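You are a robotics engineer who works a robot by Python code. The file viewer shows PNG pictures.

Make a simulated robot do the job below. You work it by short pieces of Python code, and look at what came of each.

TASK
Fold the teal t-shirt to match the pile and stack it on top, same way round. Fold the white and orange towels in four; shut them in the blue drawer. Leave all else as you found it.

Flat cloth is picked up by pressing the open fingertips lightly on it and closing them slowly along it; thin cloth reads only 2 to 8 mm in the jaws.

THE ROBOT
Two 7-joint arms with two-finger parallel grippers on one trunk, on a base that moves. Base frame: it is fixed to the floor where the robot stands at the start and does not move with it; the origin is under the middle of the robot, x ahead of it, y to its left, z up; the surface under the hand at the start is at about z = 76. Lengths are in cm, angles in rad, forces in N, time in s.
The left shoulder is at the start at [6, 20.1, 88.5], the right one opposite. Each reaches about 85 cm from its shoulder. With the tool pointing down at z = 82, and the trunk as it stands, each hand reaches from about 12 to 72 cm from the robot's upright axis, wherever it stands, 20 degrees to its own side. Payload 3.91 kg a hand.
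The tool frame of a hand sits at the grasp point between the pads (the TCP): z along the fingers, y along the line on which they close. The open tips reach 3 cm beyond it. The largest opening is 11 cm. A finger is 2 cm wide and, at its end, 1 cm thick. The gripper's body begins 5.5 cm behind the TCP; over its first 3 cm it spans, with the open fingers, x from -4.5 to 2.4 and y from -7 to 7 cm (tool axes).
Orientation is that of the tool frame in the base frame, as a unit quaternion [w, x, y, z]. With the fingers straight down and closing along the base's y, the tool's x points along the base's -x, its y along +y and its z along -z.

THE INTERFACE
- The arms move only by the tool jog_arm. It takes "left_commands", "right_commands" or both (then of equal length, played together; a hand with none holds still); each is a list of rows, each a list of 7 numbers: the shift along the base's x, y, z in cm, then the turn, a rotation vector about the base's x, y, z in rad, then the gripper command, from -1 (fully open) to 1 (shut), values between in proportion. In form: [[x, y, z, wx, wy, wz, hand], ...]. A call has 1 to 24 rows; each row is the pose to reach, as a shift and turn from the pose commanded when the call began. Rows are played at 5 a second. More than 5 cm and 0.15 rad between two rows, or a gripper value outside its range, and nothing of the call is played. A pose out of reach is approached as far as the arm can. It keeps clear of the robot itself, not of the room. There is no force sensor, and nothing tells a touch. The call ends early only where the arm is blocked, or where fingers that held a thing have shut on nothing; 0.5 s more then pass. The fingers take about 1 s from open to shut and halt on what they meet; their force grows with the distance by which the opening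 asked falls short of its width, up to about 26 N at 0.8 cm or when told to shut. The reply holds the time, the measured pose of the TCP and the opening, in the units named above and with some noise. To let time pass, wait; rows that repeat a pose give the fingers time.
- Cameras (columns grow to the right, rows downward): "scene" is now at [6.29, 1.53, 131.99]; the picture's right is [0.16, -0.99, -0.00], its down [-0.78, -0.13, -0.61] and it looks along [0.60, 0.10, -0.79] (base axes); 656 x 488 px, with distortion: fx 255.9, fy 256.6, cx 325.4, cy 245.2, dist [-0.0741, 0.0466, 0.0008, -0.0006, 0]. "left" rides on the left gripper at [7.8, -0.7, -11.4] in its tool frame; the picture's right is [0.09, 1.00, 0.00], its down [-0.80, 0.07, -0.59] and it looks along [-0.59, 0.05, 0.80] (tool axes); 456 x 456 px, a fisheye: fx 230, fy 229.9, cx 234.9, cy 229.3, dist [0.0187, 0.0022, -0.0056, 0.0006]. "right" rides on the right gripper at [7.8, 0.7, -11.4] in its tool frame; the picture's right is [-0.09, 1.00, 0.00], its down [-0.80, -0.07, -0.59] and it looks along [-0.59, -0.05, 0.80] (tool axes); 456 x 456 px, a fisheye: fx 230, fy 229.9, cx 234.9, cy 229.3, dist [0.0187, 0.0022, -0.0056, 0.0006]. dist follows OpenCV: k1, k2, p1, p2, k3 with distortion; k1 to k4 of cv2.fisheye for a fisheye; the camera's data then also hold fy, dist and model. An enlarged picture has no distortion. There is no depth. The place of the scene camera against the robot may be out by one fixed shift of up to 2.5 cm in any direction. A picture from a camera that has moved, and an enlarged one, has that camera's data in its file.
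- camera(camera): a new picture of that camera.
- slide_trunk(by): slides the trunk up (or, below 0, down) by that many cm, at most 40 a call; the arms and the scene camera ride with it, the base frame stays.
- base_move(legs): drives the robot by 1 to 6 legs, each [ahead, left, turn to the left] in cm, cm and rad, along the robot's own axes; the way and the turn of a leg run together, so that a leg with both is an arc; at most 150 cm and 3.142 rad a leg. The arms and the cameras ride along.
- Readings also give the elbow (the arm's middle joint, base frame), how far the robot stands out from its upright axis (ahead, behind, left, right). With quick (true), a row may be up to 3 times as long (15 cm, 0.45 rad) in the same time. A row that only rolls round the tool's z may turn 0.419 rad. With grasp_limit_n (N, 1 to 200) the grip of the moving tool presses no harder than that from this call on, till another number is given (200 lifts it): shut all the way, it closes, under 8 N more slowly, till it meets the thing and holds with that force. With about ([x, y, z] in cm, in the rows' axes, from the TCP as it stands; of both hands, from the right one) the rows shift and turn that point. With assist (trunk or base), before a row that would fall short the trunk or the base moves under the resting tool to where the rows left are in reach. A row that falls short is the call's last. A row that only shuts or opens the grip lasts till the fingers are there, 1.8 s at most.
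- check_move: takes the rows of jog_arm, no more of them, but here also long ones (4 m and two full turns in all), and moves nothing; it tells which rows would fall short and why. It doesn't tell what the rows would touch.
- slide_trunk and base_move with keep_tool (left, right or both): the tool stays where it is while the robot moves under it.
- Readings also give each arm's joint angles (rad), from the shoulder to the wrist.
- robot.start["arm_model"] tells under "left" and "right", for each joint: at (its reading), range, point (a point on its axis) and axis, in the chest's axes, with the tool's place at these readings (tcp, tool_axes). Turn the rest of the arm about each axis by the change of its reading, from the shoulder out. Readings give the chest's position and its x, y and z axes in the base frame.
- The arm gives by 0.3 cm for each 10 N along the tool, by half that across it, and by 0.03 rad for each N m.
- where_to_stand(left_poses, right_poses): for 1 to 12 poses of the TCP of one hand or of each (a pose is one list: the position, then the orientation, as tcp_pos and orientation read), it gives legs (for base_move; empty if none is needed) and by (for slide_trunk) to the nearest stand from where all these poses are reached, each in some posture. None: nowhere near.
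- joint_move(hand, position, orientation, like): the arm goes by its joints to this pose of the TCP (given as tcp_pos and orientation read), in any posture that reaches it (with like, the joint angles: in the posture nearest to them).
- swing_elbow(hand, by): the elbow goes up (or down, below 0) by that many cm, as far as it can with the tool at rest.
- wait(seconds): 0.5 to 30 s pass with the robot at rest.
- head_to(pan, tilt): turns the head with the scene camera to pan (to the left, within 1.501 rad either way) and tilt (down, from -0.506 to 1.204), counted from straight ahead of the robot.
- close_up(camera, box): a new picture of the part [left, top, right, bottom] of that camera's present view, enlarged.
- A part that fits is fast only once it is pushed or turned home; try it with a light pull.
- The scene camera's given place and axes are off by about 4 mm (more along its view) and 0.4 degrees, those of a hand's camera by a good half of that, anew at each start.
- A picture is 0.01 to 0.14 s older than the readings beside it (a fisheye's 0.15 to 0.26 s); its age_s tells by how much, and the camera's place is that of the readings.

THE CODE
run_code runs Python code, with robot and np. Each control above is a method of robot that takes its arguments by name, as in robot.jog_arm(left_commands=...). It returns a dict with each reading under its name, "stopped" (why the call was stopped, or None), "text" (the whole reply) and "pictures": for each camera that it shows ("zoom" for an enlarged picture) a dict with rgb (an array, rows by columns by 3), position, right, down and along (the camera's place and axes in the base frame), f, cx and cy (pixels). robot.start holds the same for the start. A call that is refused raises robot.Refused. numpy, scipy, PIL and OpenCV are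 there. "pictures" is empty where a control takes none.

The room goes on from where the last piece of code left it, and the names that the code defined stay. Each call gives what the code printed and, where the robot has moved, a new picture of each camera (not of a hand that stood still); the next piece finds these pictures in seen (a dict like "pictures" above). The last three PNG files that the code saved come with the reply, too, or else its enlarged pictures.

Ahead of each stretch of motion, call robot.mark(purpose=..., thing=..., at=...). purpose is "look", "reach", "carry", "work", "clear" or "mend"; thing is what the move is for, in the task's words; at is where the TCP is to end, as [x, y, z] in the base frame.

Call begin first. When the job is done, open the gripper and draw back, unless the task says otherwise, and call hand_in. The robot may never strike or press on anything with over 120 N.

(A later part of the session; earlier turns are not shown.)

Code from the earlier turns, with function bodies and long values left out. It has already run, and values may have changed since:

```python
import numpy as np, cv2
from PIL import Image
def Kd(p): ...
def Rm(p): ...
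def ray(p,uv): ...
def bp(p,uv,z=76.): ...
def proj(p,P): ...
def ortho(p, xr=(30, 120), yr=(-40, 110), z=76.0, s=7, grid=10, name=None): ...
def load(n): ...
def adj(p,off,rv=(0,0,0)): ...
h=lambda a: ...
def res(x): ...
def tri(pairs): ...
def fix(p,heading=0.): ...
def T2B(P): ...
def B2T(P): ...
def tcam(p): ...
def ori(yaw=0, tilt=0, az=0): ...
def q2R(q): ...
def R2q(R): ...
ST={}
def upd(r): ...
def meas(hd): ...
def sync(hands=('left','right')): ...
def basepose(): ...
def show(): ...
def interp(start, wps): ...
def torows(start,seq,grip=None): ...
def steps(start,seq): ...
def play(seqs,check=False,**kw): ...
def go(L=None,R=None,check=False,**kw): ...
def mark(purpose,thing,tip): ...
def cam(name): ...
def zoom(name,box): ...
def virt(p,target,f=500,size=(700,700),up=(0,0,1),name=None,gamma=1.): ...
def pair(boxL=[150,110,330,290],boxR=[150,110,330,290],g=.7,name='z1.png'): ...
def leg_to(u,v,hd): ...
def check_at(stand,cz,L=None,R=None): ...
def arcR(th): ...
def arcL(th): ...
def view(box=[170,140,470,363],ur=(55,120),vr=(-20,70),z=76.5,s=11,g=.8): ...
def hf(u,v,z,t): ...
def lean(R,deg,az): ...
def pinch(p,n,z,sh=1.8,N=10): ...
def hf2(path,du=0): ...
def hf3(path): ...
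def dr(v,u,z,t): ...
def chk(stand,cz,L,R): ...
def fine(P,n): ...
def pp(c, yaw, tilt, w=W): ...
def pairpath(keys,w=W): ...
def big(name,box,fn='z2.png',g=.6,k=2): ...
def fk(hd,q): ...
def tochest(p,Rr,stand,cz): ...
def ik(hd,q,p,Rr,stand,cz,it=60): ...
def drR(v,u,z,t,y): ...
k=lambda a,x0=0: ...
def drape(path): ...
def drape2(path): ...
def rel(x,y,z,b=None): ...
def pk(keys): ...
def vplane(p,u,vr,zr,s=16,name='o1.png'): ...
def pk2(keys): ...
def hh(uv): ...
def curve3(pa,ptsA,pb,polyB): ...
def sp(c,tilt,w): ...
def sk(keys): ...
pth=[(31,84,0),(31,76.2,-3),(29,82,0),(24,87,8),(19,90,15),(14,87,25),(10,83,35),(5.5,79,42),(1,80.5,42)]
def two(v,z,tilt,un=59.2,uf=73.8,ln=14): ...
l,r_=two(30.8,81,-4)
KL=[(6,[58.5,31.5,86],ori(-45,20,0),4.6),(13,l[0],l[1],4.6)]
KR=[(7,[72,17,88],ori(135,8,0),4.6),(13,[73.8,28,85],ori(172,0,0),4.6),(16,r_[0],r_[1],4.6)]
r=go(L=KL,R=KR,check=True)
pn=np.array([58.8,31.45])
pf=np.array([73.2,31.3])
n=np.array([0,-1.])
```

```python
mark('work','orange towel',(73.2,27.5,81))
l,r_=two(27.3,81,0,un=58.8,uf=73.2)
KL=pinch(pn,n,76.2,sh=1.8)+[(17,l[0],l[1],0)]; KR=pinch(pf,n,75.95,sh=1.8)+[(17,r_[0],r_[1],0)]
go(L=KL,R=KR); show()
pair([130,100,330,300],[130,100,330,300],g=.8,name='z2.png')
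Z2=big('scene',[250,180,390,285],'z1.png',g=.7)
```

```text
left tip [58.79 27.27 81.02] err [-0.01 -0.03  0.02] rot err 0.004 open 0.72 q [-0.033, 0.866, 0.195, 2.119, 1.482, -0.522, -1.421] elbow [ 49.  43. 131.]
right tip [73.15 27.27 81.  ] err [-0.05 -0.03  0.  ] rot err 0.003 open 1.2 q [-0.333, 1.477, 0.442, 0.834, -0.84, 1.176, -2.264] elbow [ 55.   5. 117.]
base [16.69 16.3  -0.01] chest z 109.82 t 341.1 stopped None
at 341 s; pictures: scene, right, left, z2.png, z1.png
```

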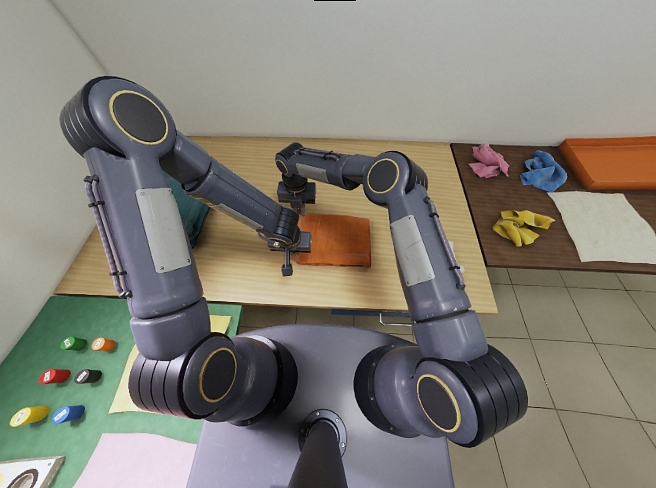

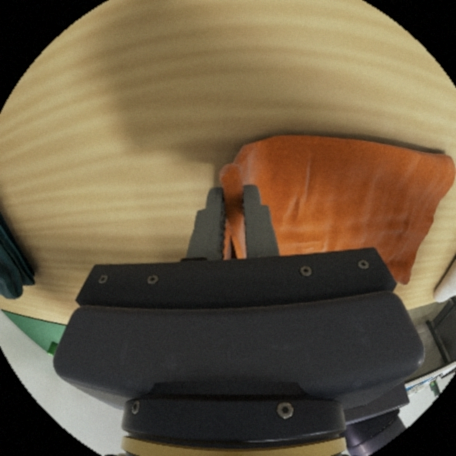

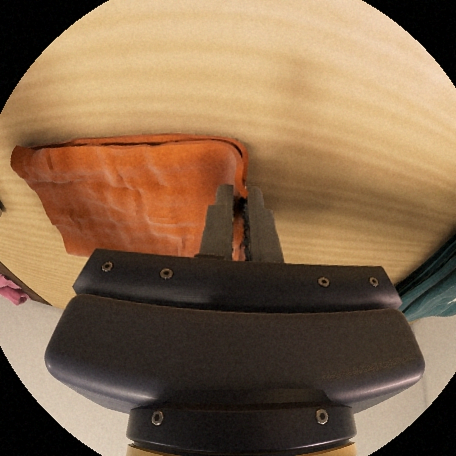

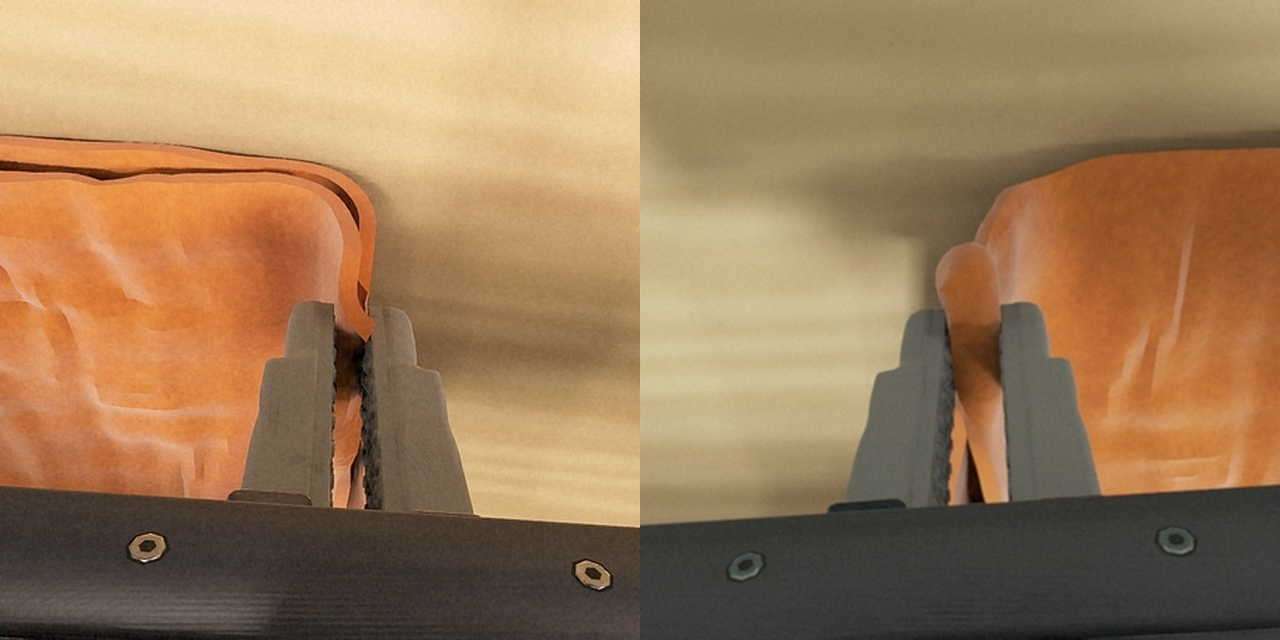

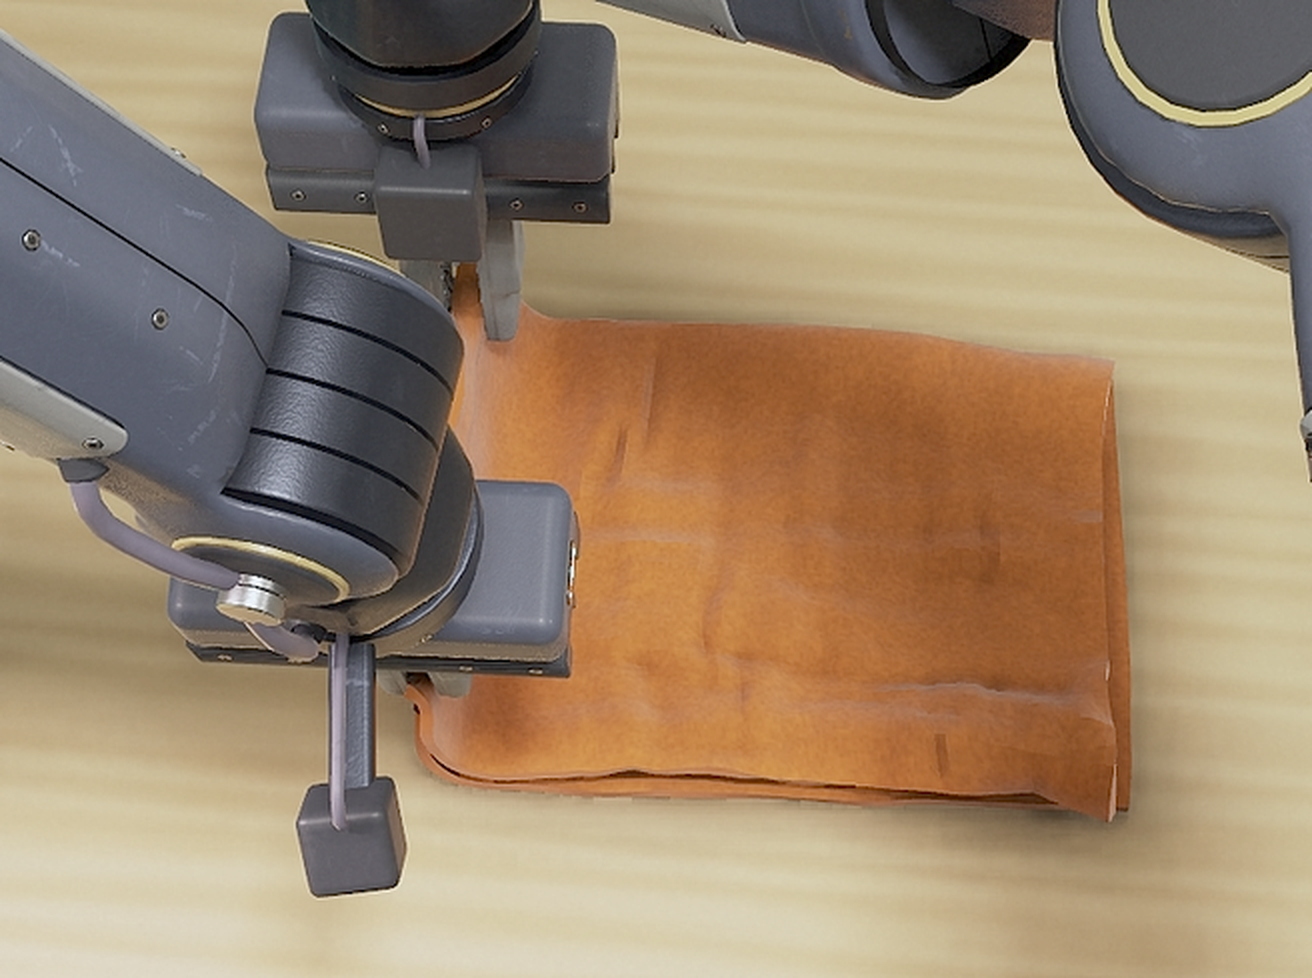

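```python
keys=[(4,22,85.5,5),(8,16.7,90.2,15),(12,11.5,85.8,28),(15,8.3,82.6,37),(18,6.5,80.6,42)]
KL=[(t,*two(v,z,tl,un=58.9,uf=73.0)[0],0) for t,v,z,tl in keys]; KR=[(t,*two(v,z,tl,un=58.9,uf=73.0)[1],0) for t,v,z,tl in keys]
r=go(L=KL,R=KR,check=True)
if 'every row' in r['text']:
    mark('work','orange towel',(73,6.5,80.6))
    go(L=KL,R=KR); show()
    pair([130,90,350,310],[120,90,340,310],g=.8,name='z2.png')
    a=ortho(cam('left'),(50,82),(-3,25),z=76.7,s=20,grid=5); b=ortho(cam('right'),(50,82),(-3,25),z=76.7,s=20,grid=5)
    Image.fromarray(np.hstack([a,b])).save('o.png')
    Z2=big('scene',[300,190,420,280],'z1.png',g=.7)
```

```text
left rows 18 max step 2.11 0.057
right rows 18 max step 2.11 0.057
every row is in reach
left tip [58.86  6.41 80.57] err [-0.04 -0.09 -0.03] rot err 0.004 open 0.63 q [-0.737, 1.592, 0.265, 1.03, 2.105, -1.597, -1.628] elbow [ 48.  14. 117.]
right tip [72.97  6.53 80.54] err [-0.03  0.03 -0.06] rot err 0.002 open 1.14 q [0.649, 1.353, 0.902, 1.307, -0.682, 0.894, -2.953] elbow [ 49. -26. 110.]
base [16.69 16.32 -0.01] chest z 109.68 t 345.8 stopped None
at 346 s; pictures: scene, right, left, z2.png, o.png, z1.png
```

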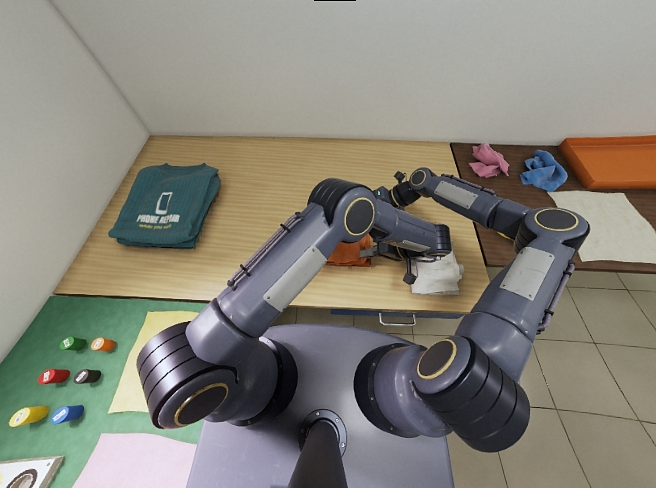

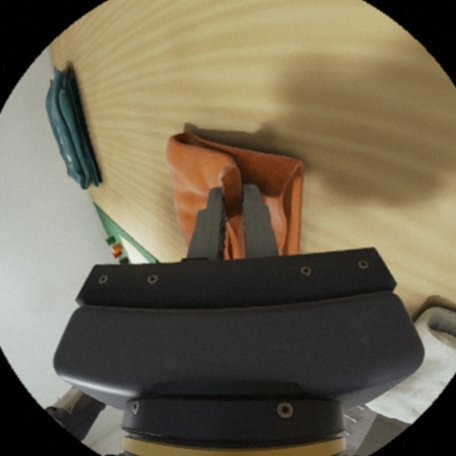

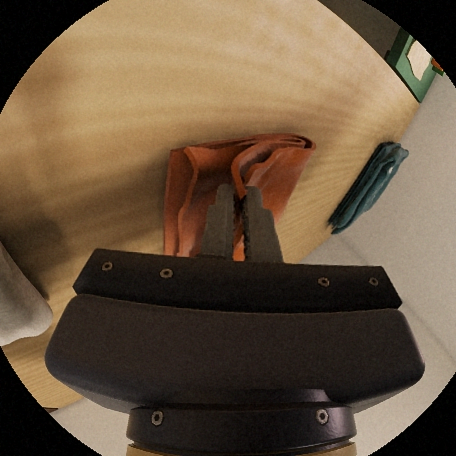

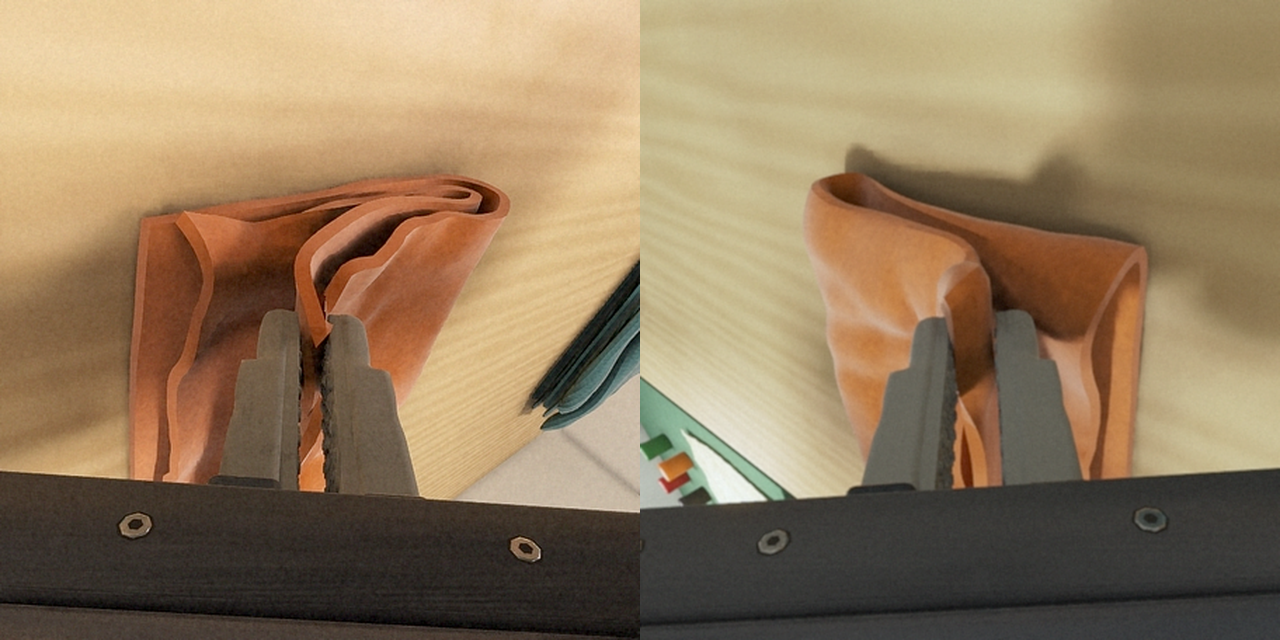

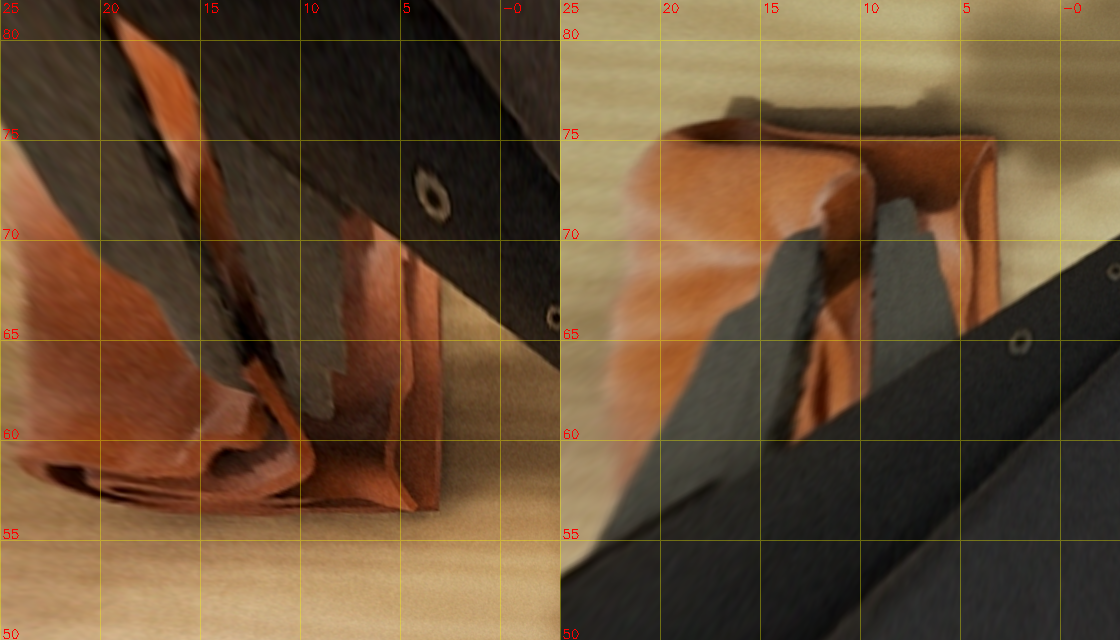

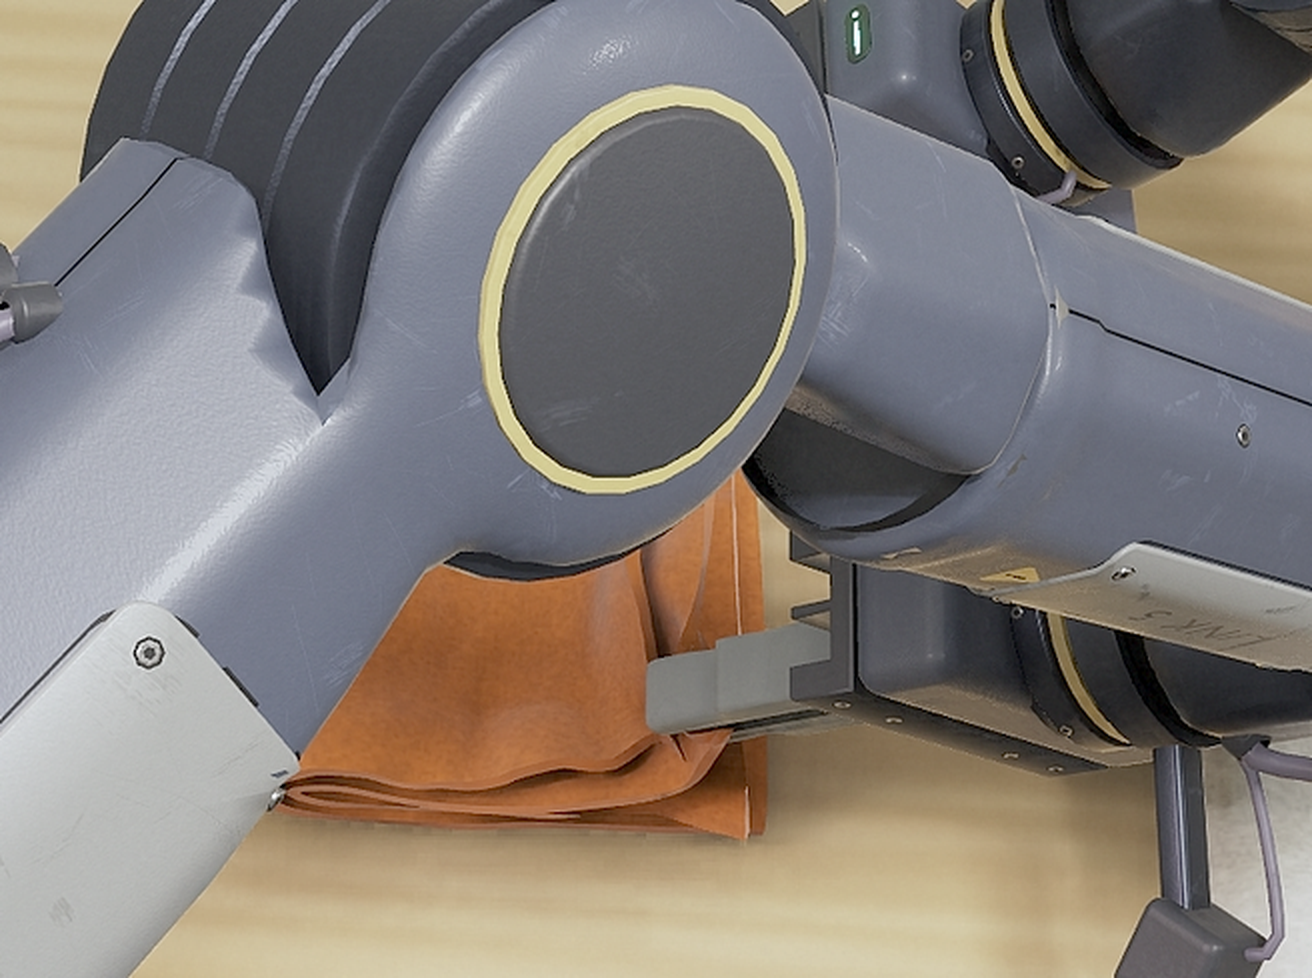

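```python
print(bp(Z2,[hh((281,797))],77.6),bp(Z2,[hh((765,833)),hh((746,840))],76.3))
ZL=zoom('left',[130,90,350,310]); ZR=zoom('right',[120,90,340,310])
k=456/640
print('fold near',tri([(Z2,hh((281,797))),(ZL,(508*k,203*k))]))
print('inner corner',tri([(Z2,hh((728,733))),(ZL,(325*k,345*k))]))
print('outer corner',tri([(Z2,hh((685,760))),(ZL,(326*k,300*k))]))
for uu in (75,75.5,76):
    d=ray(ZR,[((812-640)*k,186*k)])[0]; o=np.array(ZR['position']); print('fold far',(o+d*(uu-o[0])/d[0]).round(1))
```

```text
[[56.82 17.66 77.6 ]] [[56.93  3.28 76.3 ]
 [56.67  3.86 76.3 ]]
fold near (array([56.19, 17.6 , 79.35]), [0.18, 0.18])
inner corner (array([57.17,  5.2 , 82.24]), [0.01, 0.01])
outer corner (array([56.9 ,  6.24, 81.01]), [0.02, 0.02])
fold far [75.  20.8 76.1]
fold far [75.5 18.7 77.4]
fold far [76.  16.5 78.6]
at 346 s; pictures: 525_zoom.png, 526_zoom.png
```

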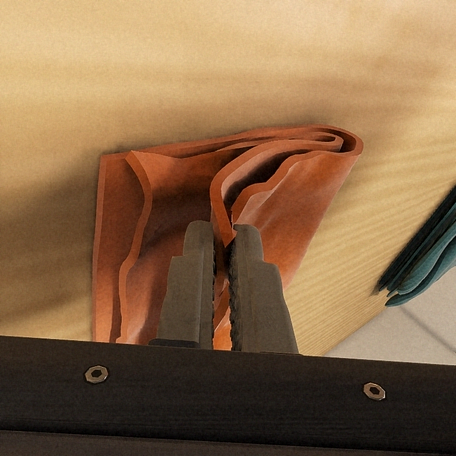

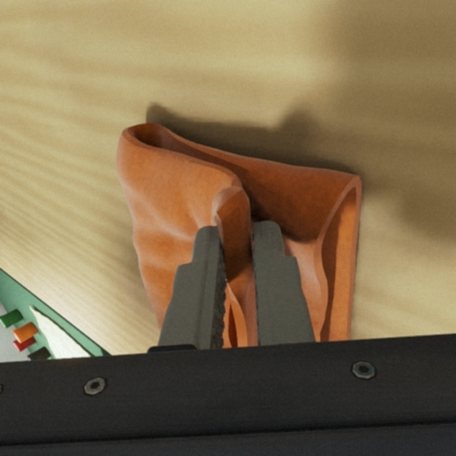

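```python
RL=two(0,0,43)[0][1]; RR=two(0,0,42)[1][1]
KL=[(4,[58.9,5.3,79.3],RL,0),(5,None,None,0),(8,[58.9,5.1,79.5],None,3.2),(9,None,None,3.2),(13,[58.7,0.8,81.0],None,3.2),(18,[57,0,88],two(0,0,20)[0][1],4.4)]
KR=[(4,[73,6.2,79.5],RR,0),(5,None,None,0),(8,[73,6.0,79.8],None,3.8),(9,None,None,3.8),(13,[73,1.3,81.3],None,3.8),(18,[73,-1,88],ori(160,20,90),4.4)]
r=go(L=KL,R=KR,check=True)
if 'every row' in r['text']:
    mark('work','orange towel',(73,6.2,79.5))
    go(L=KL[:2],R=KR[:2])
    mark('clear','orange towel',(73,-1,88))
    go(L=[(t-5,*k) for t,*k in KL[2:]],R=[(t-5,*k) for t,*k in KR[2:]]); show()
    pair([200,90,420,310],[50,90,270,310],g=.8,name='z2.png')
    a=ortho(cam('left'),(50,82),(-3,25),z=77.5,s=20,grid=5); b=ortho(cam('right'),(50,82),(-3,25),z=77.5,s=20,grid=5)
    Image.fromarray(np.hstack([a,b])).save('o.png')
```

```text
left rows 18 max step 2.06 0.080
right rows 18 max step 1.89 0.103
every row is in reach
left tip [56.98 -0.04 88.04] err [-0.02 -0.04  0.04] rot err 0.006 open 4.47 q [-0.731, 1.314, 0.4, 1.26, 2.129, -1.365, -1.58] elbow [ 47.  18. 126.]
right tip [73.   -0.98 87.94] err [-0.    0.02 -0.06] rot err 0.008 open 4.44 q [0.536, 1.037, 0.794, 1.379, -0.784, 1.045, -2.396] elbow [ 48. -24. 121.]
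base [16.69 16.32 -0.01] chest z 109.95 t 350.7 stopped None
at 351 s; pictures: scene, right, left, z2.png, o.png
```

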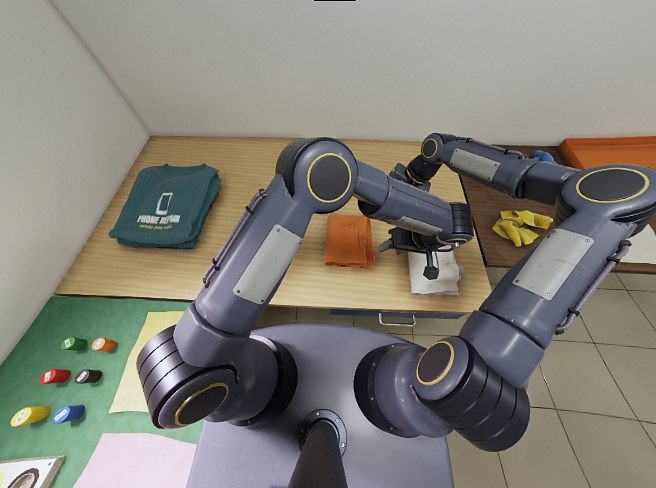

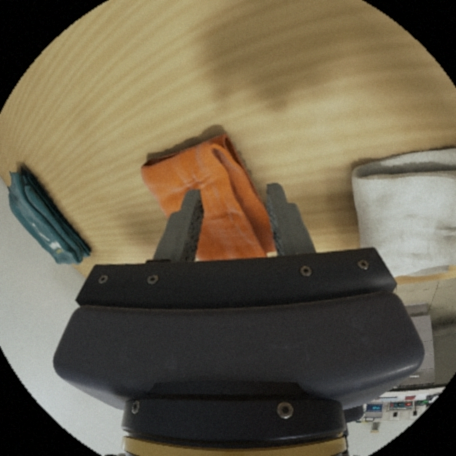

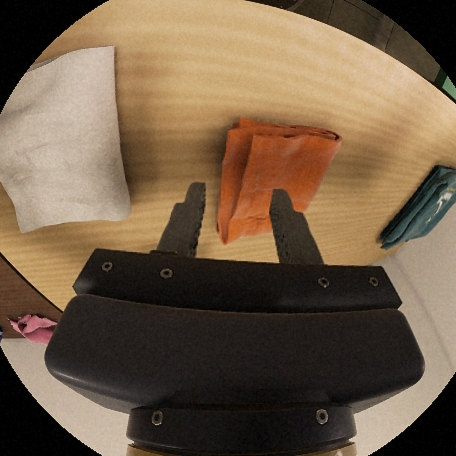

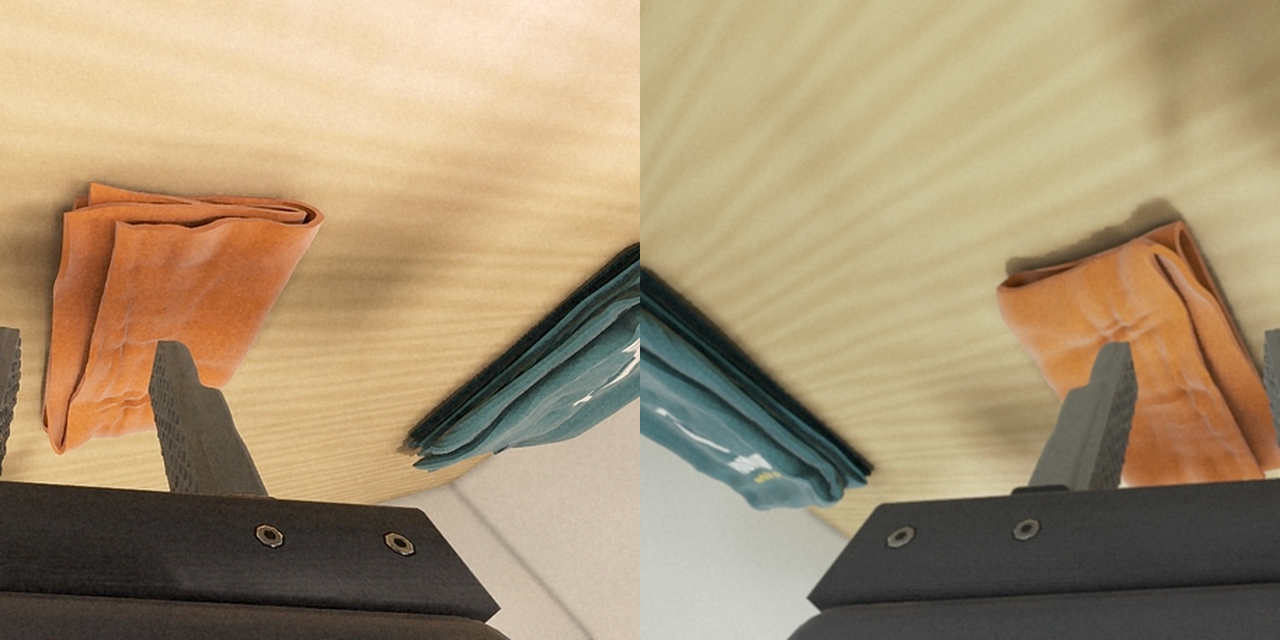

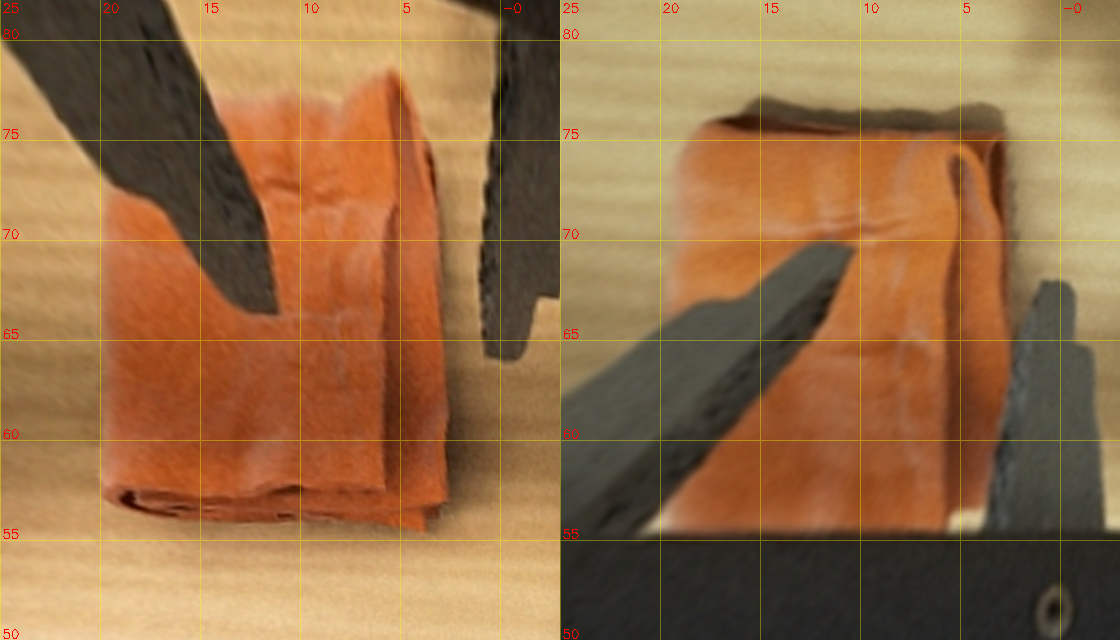

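```python
Z2=big('scene',[310,195,480,335],'z1.png',g=.7)
Rh=ori(90,62,0)
pullR=[([55,-6,92],ori(110,25,0)),([36,-6,84],ori(90,45,0)),([35,-6,71],Rh),([42.5,-6,67],Rh),([32,-6,67],Rh),([22,-6,67],Rh),([12,-6,67],Rh),([8,-6,72],Rh),([25,-8,88],ori(45,25,0))]
loadR=[([58,-11,84],ori(0)),([58,-11,76],ori(0)),([58,-15,95],ori(0)),([29,-22,90],ori(0)),([29,-22,76],ori(0)),([29,-12,64],ori(0,30,-90)),([29,-8,85],ori(0))]
loadL=[([66,16,84],ori(0)),([66,16,76],ori(0)),([62,12,95],ori(0)),([30,-6,90],ori(0)),([30,-6,76],ori(0)),([30,5,64],ori(0,8,-90)),([32,8,85],ori(0))]
Lrest=([55,35,95],ori(0))
for st in [(5,22,0),(0,22,0),(0,16,0),(-3,20,-.2),(2,24,-.3),(0,10,0)]:
    print(st,'pull',chk(st,109.9,[Lrest]*len(pullR),pullR))
    print('    loadR',chk(st,109.9,[Lrest]*len(loadR),loadR))
    print('    loadL',chk(st,109.9,loadL,[([45,-25,95],ori(0))]*len(loadL)))
    print('    orange by R',chk(st,109.9,[([45,50,95],ori(0))]*len(loadL),loadL))
```

```text
(5, 22, 0) pull r:2, 3, 4, 5, 6, 7, 8, 9 joint 4, 5 at its end (1 is at t 2.8
    loadR OK
    loadL l:6, 7 the arm would meet the robot's b 12.3
    orange by R r:6, 7 the arm would meet the robot's b 14.3
(0, 22, 0) pull r:9 the arm would meet the robot's b 18.6
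    loadR OK
    loadL l:2 joint 4 at its end (1 is at the  6.0
    orange by R OK
(0, 16, 0) pull r:3, 4, 5, 6, 7, 8, 9 the arm would meet the robot's b 12.2
    loadR r:7 the arm would meet the robot's b 14.9
    loadL OK
    orange by R OK
(-3, 20, -0.2) pull r:6, 9 the arm would meet the robot's b 8.0
    loadR OK
    loadL OK
    orange by R r:1, 2, 3 joint 4 at its end (1 is at the  4.0
(2, 24, -0.3) pull r:3, 9 the arm would meet the robot's b 5.3
    loadR OK
    loadL OK
    orange by R r:1, 2 joint 4 at its end (1 is at the  0.5
(0, 10, 0) pull r:3, 4, 5, 6, 7, 8, 9 the arm would meet the robot's b 12.4
    loadR r:7 the arm would meet the robot's b 14.9
    loadL OK
    orange by R r:1, 2 joint 4 at its end (1 is at the  0.4
at 351 s; pictures: scene, z1.png
```

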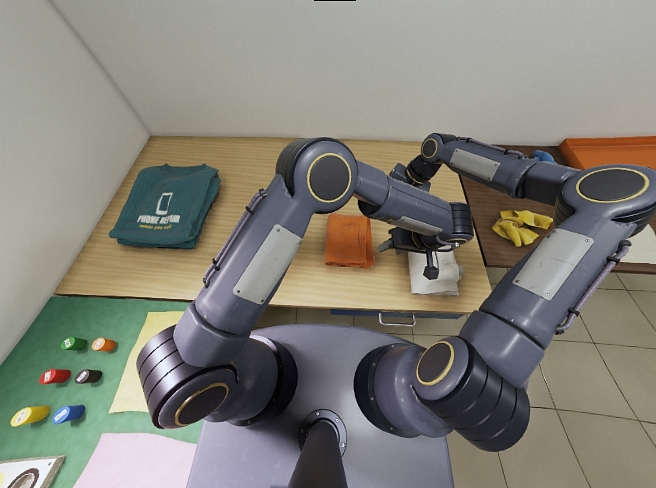

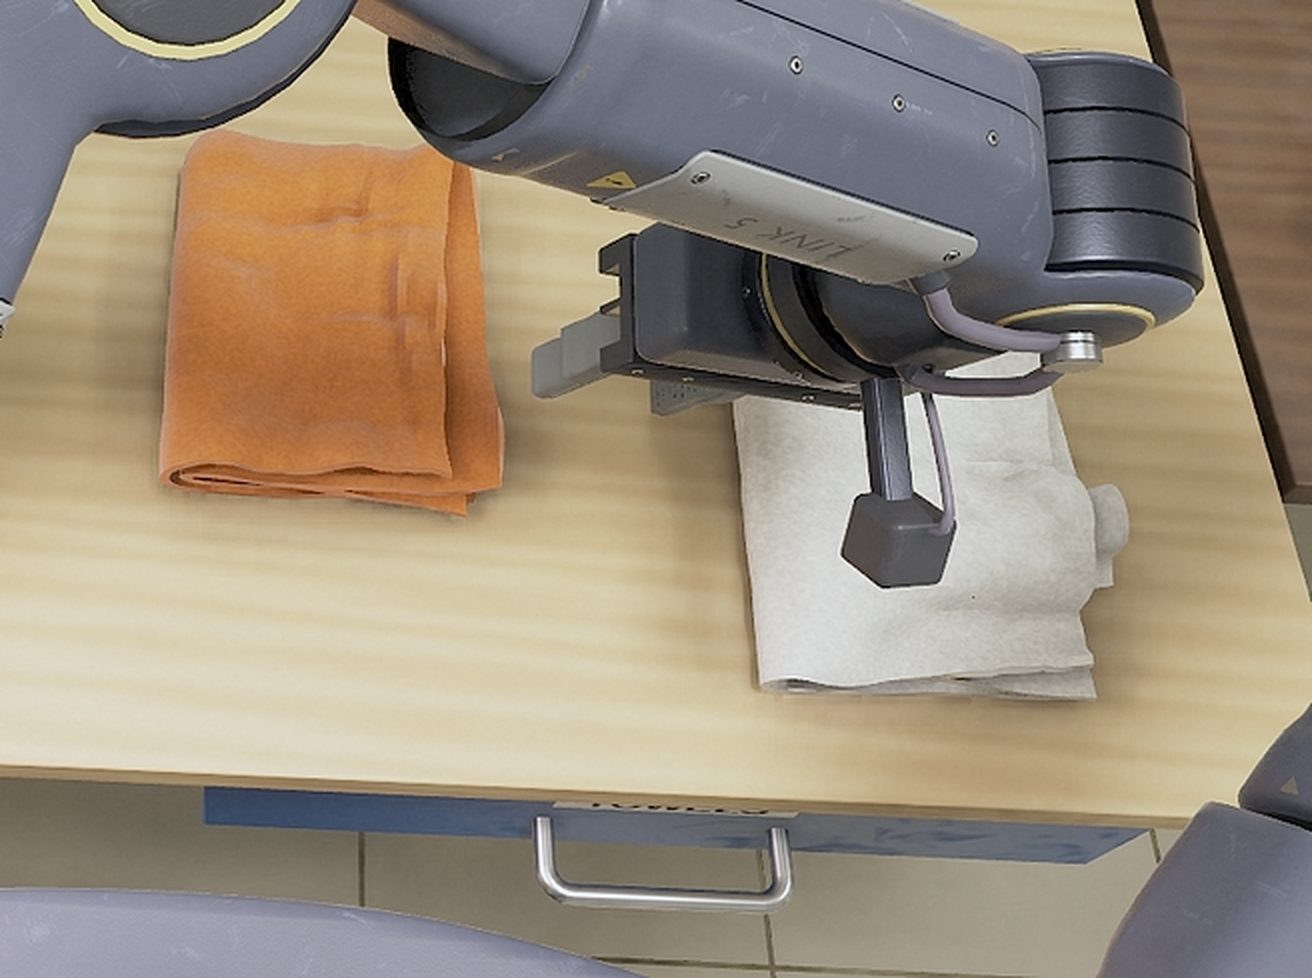

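```python
print('bar',bp(Z2,[hh((570,897)),hh((660,901)),hh((760,904))],67.6),'roots',bp(Z2,[hh((541,818)),hh((778,830))],67.6))
for st in [(0,22,0),(-2,22,0),(-1,24,-.1)]:
  for tl in (55,65):
    Rh=ori(90,tl,0)
    pullR=[([56,4,88],ori(160,20,90)),([48,-8,88],ori(120,20,20)),([37,-8,82],ori(90,42,0)),([35,-6,71],Rh),([42.5,-6,67],Rh),([32,-6,67],Rh),([22,-6,67],Rh),([12,-6,67],Rh),([8,-6,67],Rh),([6,-8,72],Rh),([14,-14,80],ori(70,35,0)),([35,-14,86],ori(30,10,0)),([58,-11,84],ori(0))]
    print(st,tl,'pull',chk(st,109.9,[([48,40,95],ori(0))]*len(pullR),pullR))
```

```text
bar [[ 40.9   -1.77  67.6 ]
 [ 40.92  -5.94  67.6 ]
 [ 41.   -10.58  67.6 ]] roots [[ 44.53  -0.63  67.6 ]
 [ 44.49 -11.84  67.6 ]]
(0, 22, 0) 55 pull OK
(0, 22, 0) 65 pull OK
(-2, 22, 0) 55 pull OK
(-2, 22, 0) 65 pull OK
(-1, 24, -0.1) 55 pull OK
(-1, 24, -0.1) 65 pull OK
at 351 s; pictures: scene
```

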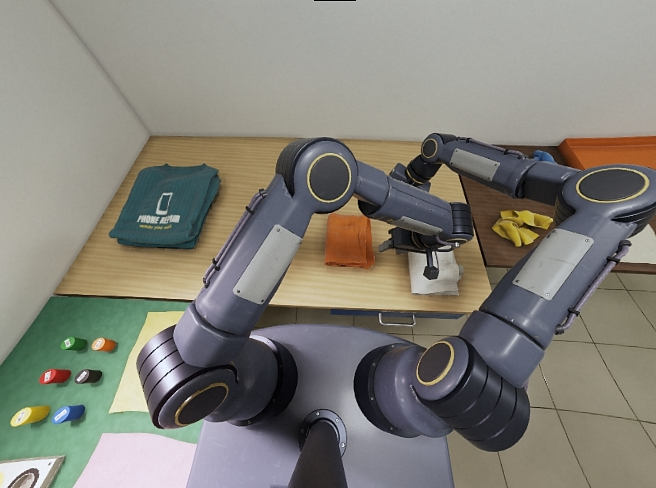

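```python
mark('reach','blue drawer',(35,-6,71))
r=robot.base_move(legs=[leg_to(0,22,0.0)]); upd(r); sync(); print(r['stopped']); show()
Rh=ori(90,60,0)
KL=[(6,[45,22,91],ori(0,8,40),4.6),(12,[52,32,92],ori(0,8,0),5.6)]
KR=[(3,[56,2,88],ori(150,18,80),4.4),(9,[48,-7,88],ori(120,20,20),4.4),(15,[37,-8,82],ori(90,42,0),4.0),(20,[35,-6.2,71.5],Rh,3.8)]
r=go(L=KL,R=KR,check=True)
```

```text
None
left tip [40.91  5.73 87.9 ] err [0. 0. 0.] rot err 0.000 open 4.47 q [-0.73, 1.318, 0.398, 1.255, 2.129, -1.367, -1.583] elbow [ 31.  24. 125.]
right tip [56.94  4.77 87.84] err [0. 0. 0.] rot err 0.000 open 4.44 q [0.529, 1.038, 0.789, 1.368, -0.785, 1.054, -2.396] elbow [ 32. -18. 121.]
base [ 0.52 21.25 -0.  ] chest z 109.94 t 352.2 stopped None
left rows 20 max step 3.41 0.050
right rows 20 max step 2.76 0.106
every row is in reach
at 352 s; pictures: scene, right, left
```

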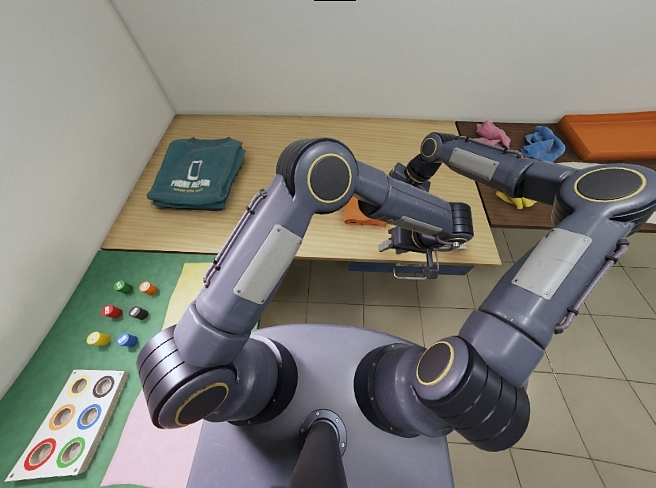

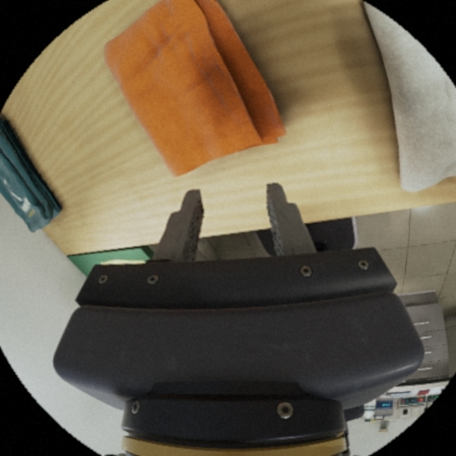

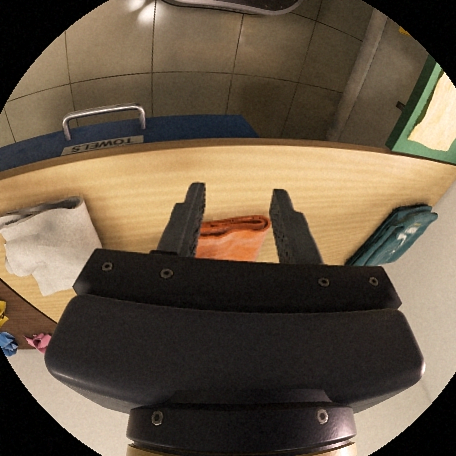

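```python
go(L=KL,R=KR); show()
ZR=big('right',[130,70,330,270],'z2.png',g=.6)
Z2=big('scene',[370,235,470,310],'z1.png',g=.6)
print(ZR['position'])
```

```text
left tip [51.79 32.12 92.1 ] err [-0.21  0.12  0.1 ] rot err 0.005 open 5.43 q [0.105, 0.796, 0.517, 1.686, 2.169, -0.948, -2.213] elbow [ 30.  52. 131.]
right tip [34.69 -6.1  71.61] err [-0.31  0.1   0.11] rot err 0.005 open 3.84 q [0.571, 1.539, -0.393, 2.231, -0.527, -1.805, -1.899] elbow [ 35. -16. 105.]
base [ 0.48 21.26 -0.  ] chest z 109.95 t 356.9 stopped None
[ 21.87 -13.86  78.16]
at 357 s; pictures: scene, right, left, z2.png, z1.png
```

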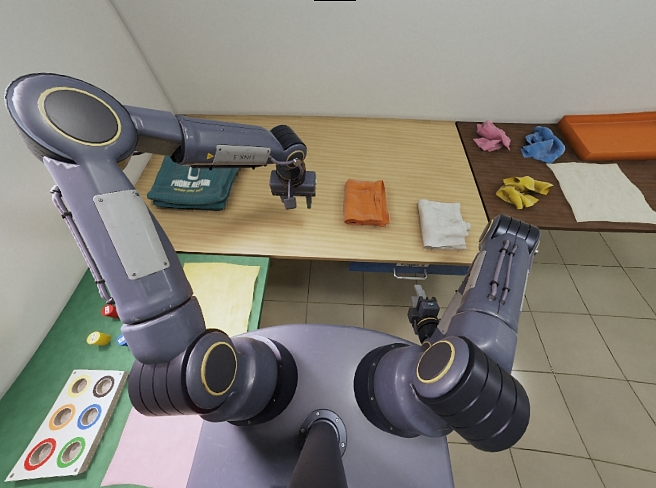

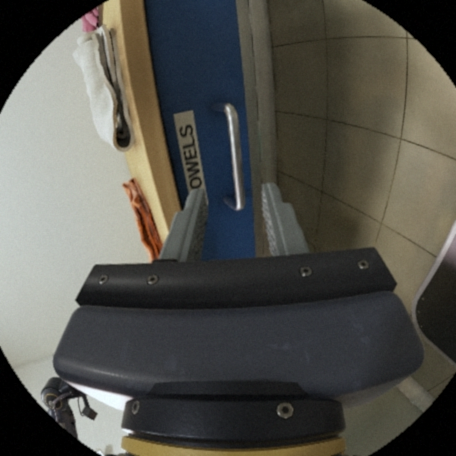

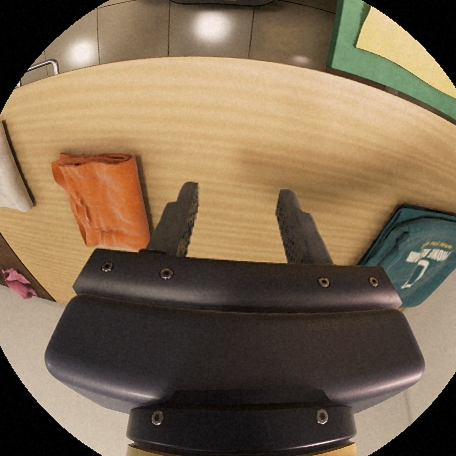

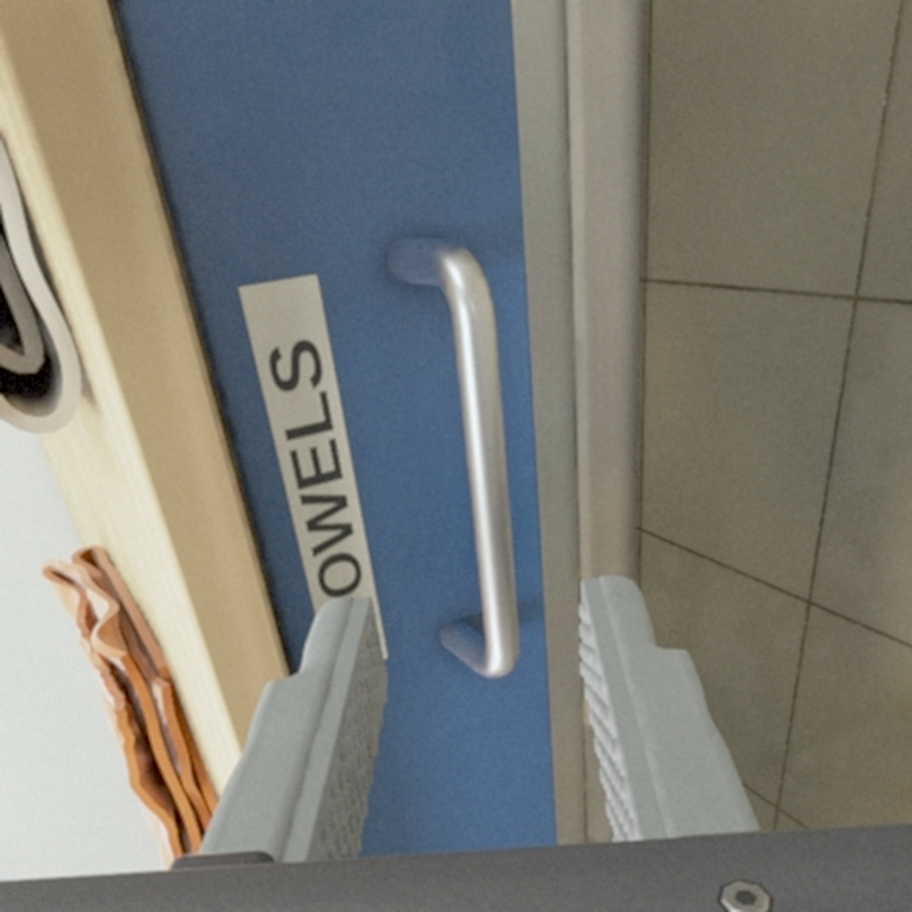

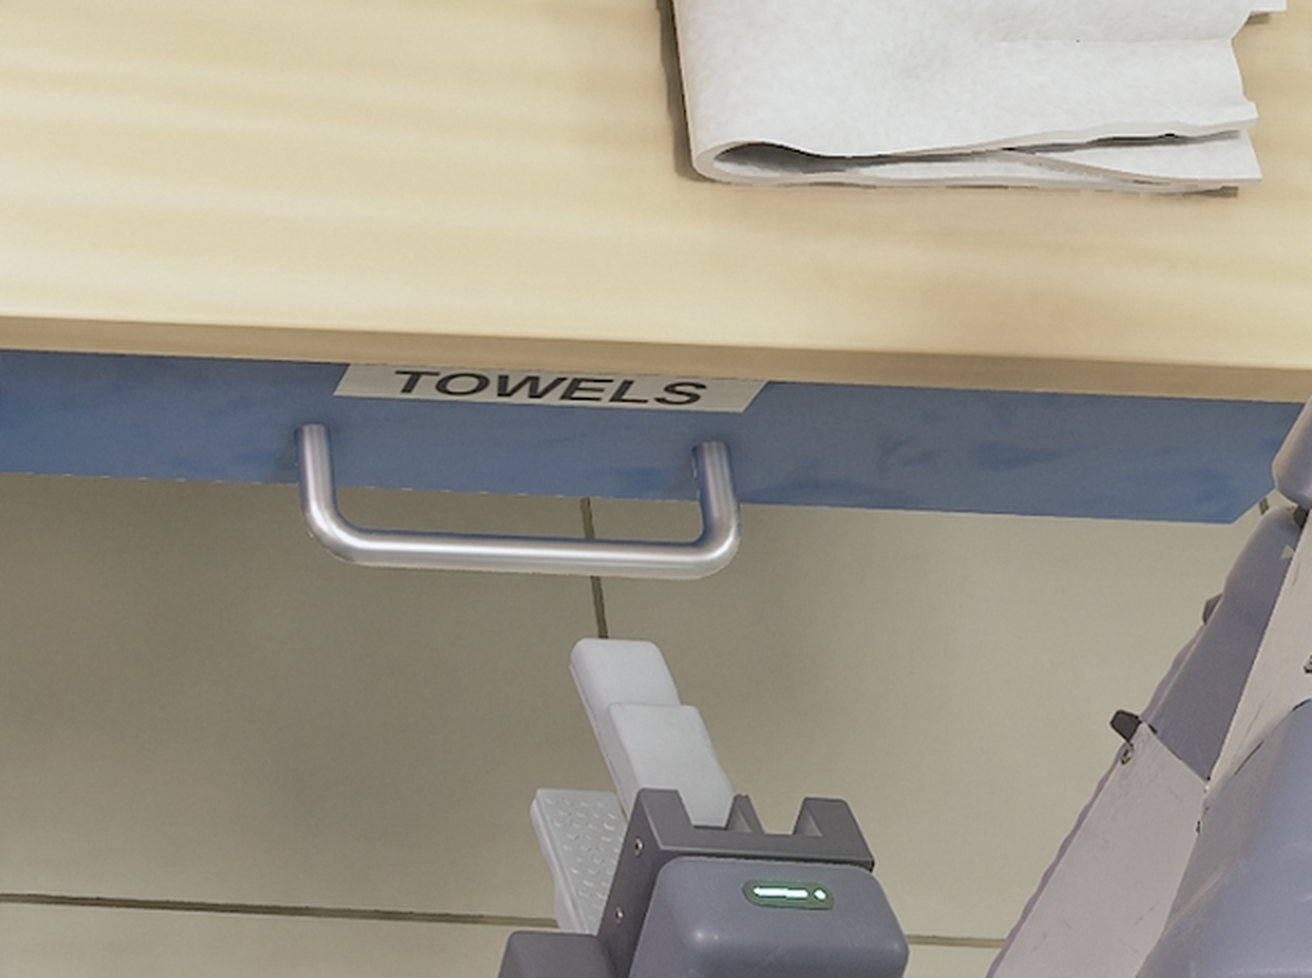

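```python
curve3(ZR,[(478,350),(487,470),(496,600)],Z2,[(350,546),(520,553),(700,560)])
print('roots',tri([(ZR,hh((410,262))),(Z2,hh((708,452)))]),tri([(ZR,hh((457,637))),(Z2,hh((311,437)))]))
print('label',tri([(ZR,hh((317,275))),(Z2,hh((744,412)))]))
print('bottom edge');curve3(ZR,[(520,150),(535,450),(548,700)],Z2,[(0,472),(600,497),(1232,523)])
```

```text
(478, 350) (array([41.18, -9.76, 67.56]), [0.02, 0.02])
(487, 470) (array([41.19, -6.77, 67.57]), [0.02, 0.02])
(496, 600) (array([41.11, -3.  , 67.7 ]), [0.01, 0.01])
roots (array([ 44.33, -11.64,  67.71]), [0.15, 0.15]) (array([44.15, -0.61, 67.81]), [0.16, 0.16])
label (array([ 44.36, -11.71,  70.3 ]), [0.18, 0.18])
bottom edge
(520, 150) (array([ 44.56, -13.64,  63.95]), [0.06, 0.06])
(535, 450) (array([44.68, -5.66, 63.8 ]), [0.06, 0.06])
(548, 700) (array([44.49,  3.8 , 64.  ]), [0.02, 0.02])
at 357 s; pictures: none, as the robot has not moved
```

```python
mark('reach','blue drawer',(42.4,-6.1,66.9))
go(R=[(3,[39.5,-6.2,68.6],Rh,3.2),(6,[42.6,-6.2,66.85],Rh,3.2),(7,None,None,3.2),(8,None,None,0)])
show()
if 0.7<ST['right opening']<1.6 if 'right opening' in ST else True:
    pass
pair(None,[130,100,330,300],g=.6,name='z2.png')
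print([k for k in ST])
```

```text
left tip [51.81 32.13 92.08] err [-0.19  0.13  0.08] rot err 0.005 open 5.43 q [0.105, 0.796, 0.517, 1.686, 2.169, -0.948, -2.213] elbow [ 30.  52. 131.]
right tip [42.5  -6.11 67.08] err [-0.1   0.09  0.23] rot err 0.009 open 0.99 q [0.492, 1.539, -0.293, 1.984, -0.4, -1.543, -1.831] elbow [ 36. -14. 106.]
base [ 0.48 21.26 -0.  ] chest z 109.95 t 359.2 stopped None
['stopped', 'time', 'left_tcp_pos', 'left_orientation', 'left_opening', 'left_joint angles', 'left_elbow', 'right_tcp_pos', 'right_orientation', 'right_opening', 'right_joint angles', 'right_elbow', 'trunk travel left (down, up)', 'robot x, y, heading', 'stands out', 'chest position', 'chest axes', 'head pan, tilt', "left joints allow a turn about the tool's z of", "right joints allow a turn about the tool's z of"]
at 359 s; pictures: scene, right, z2.png
```

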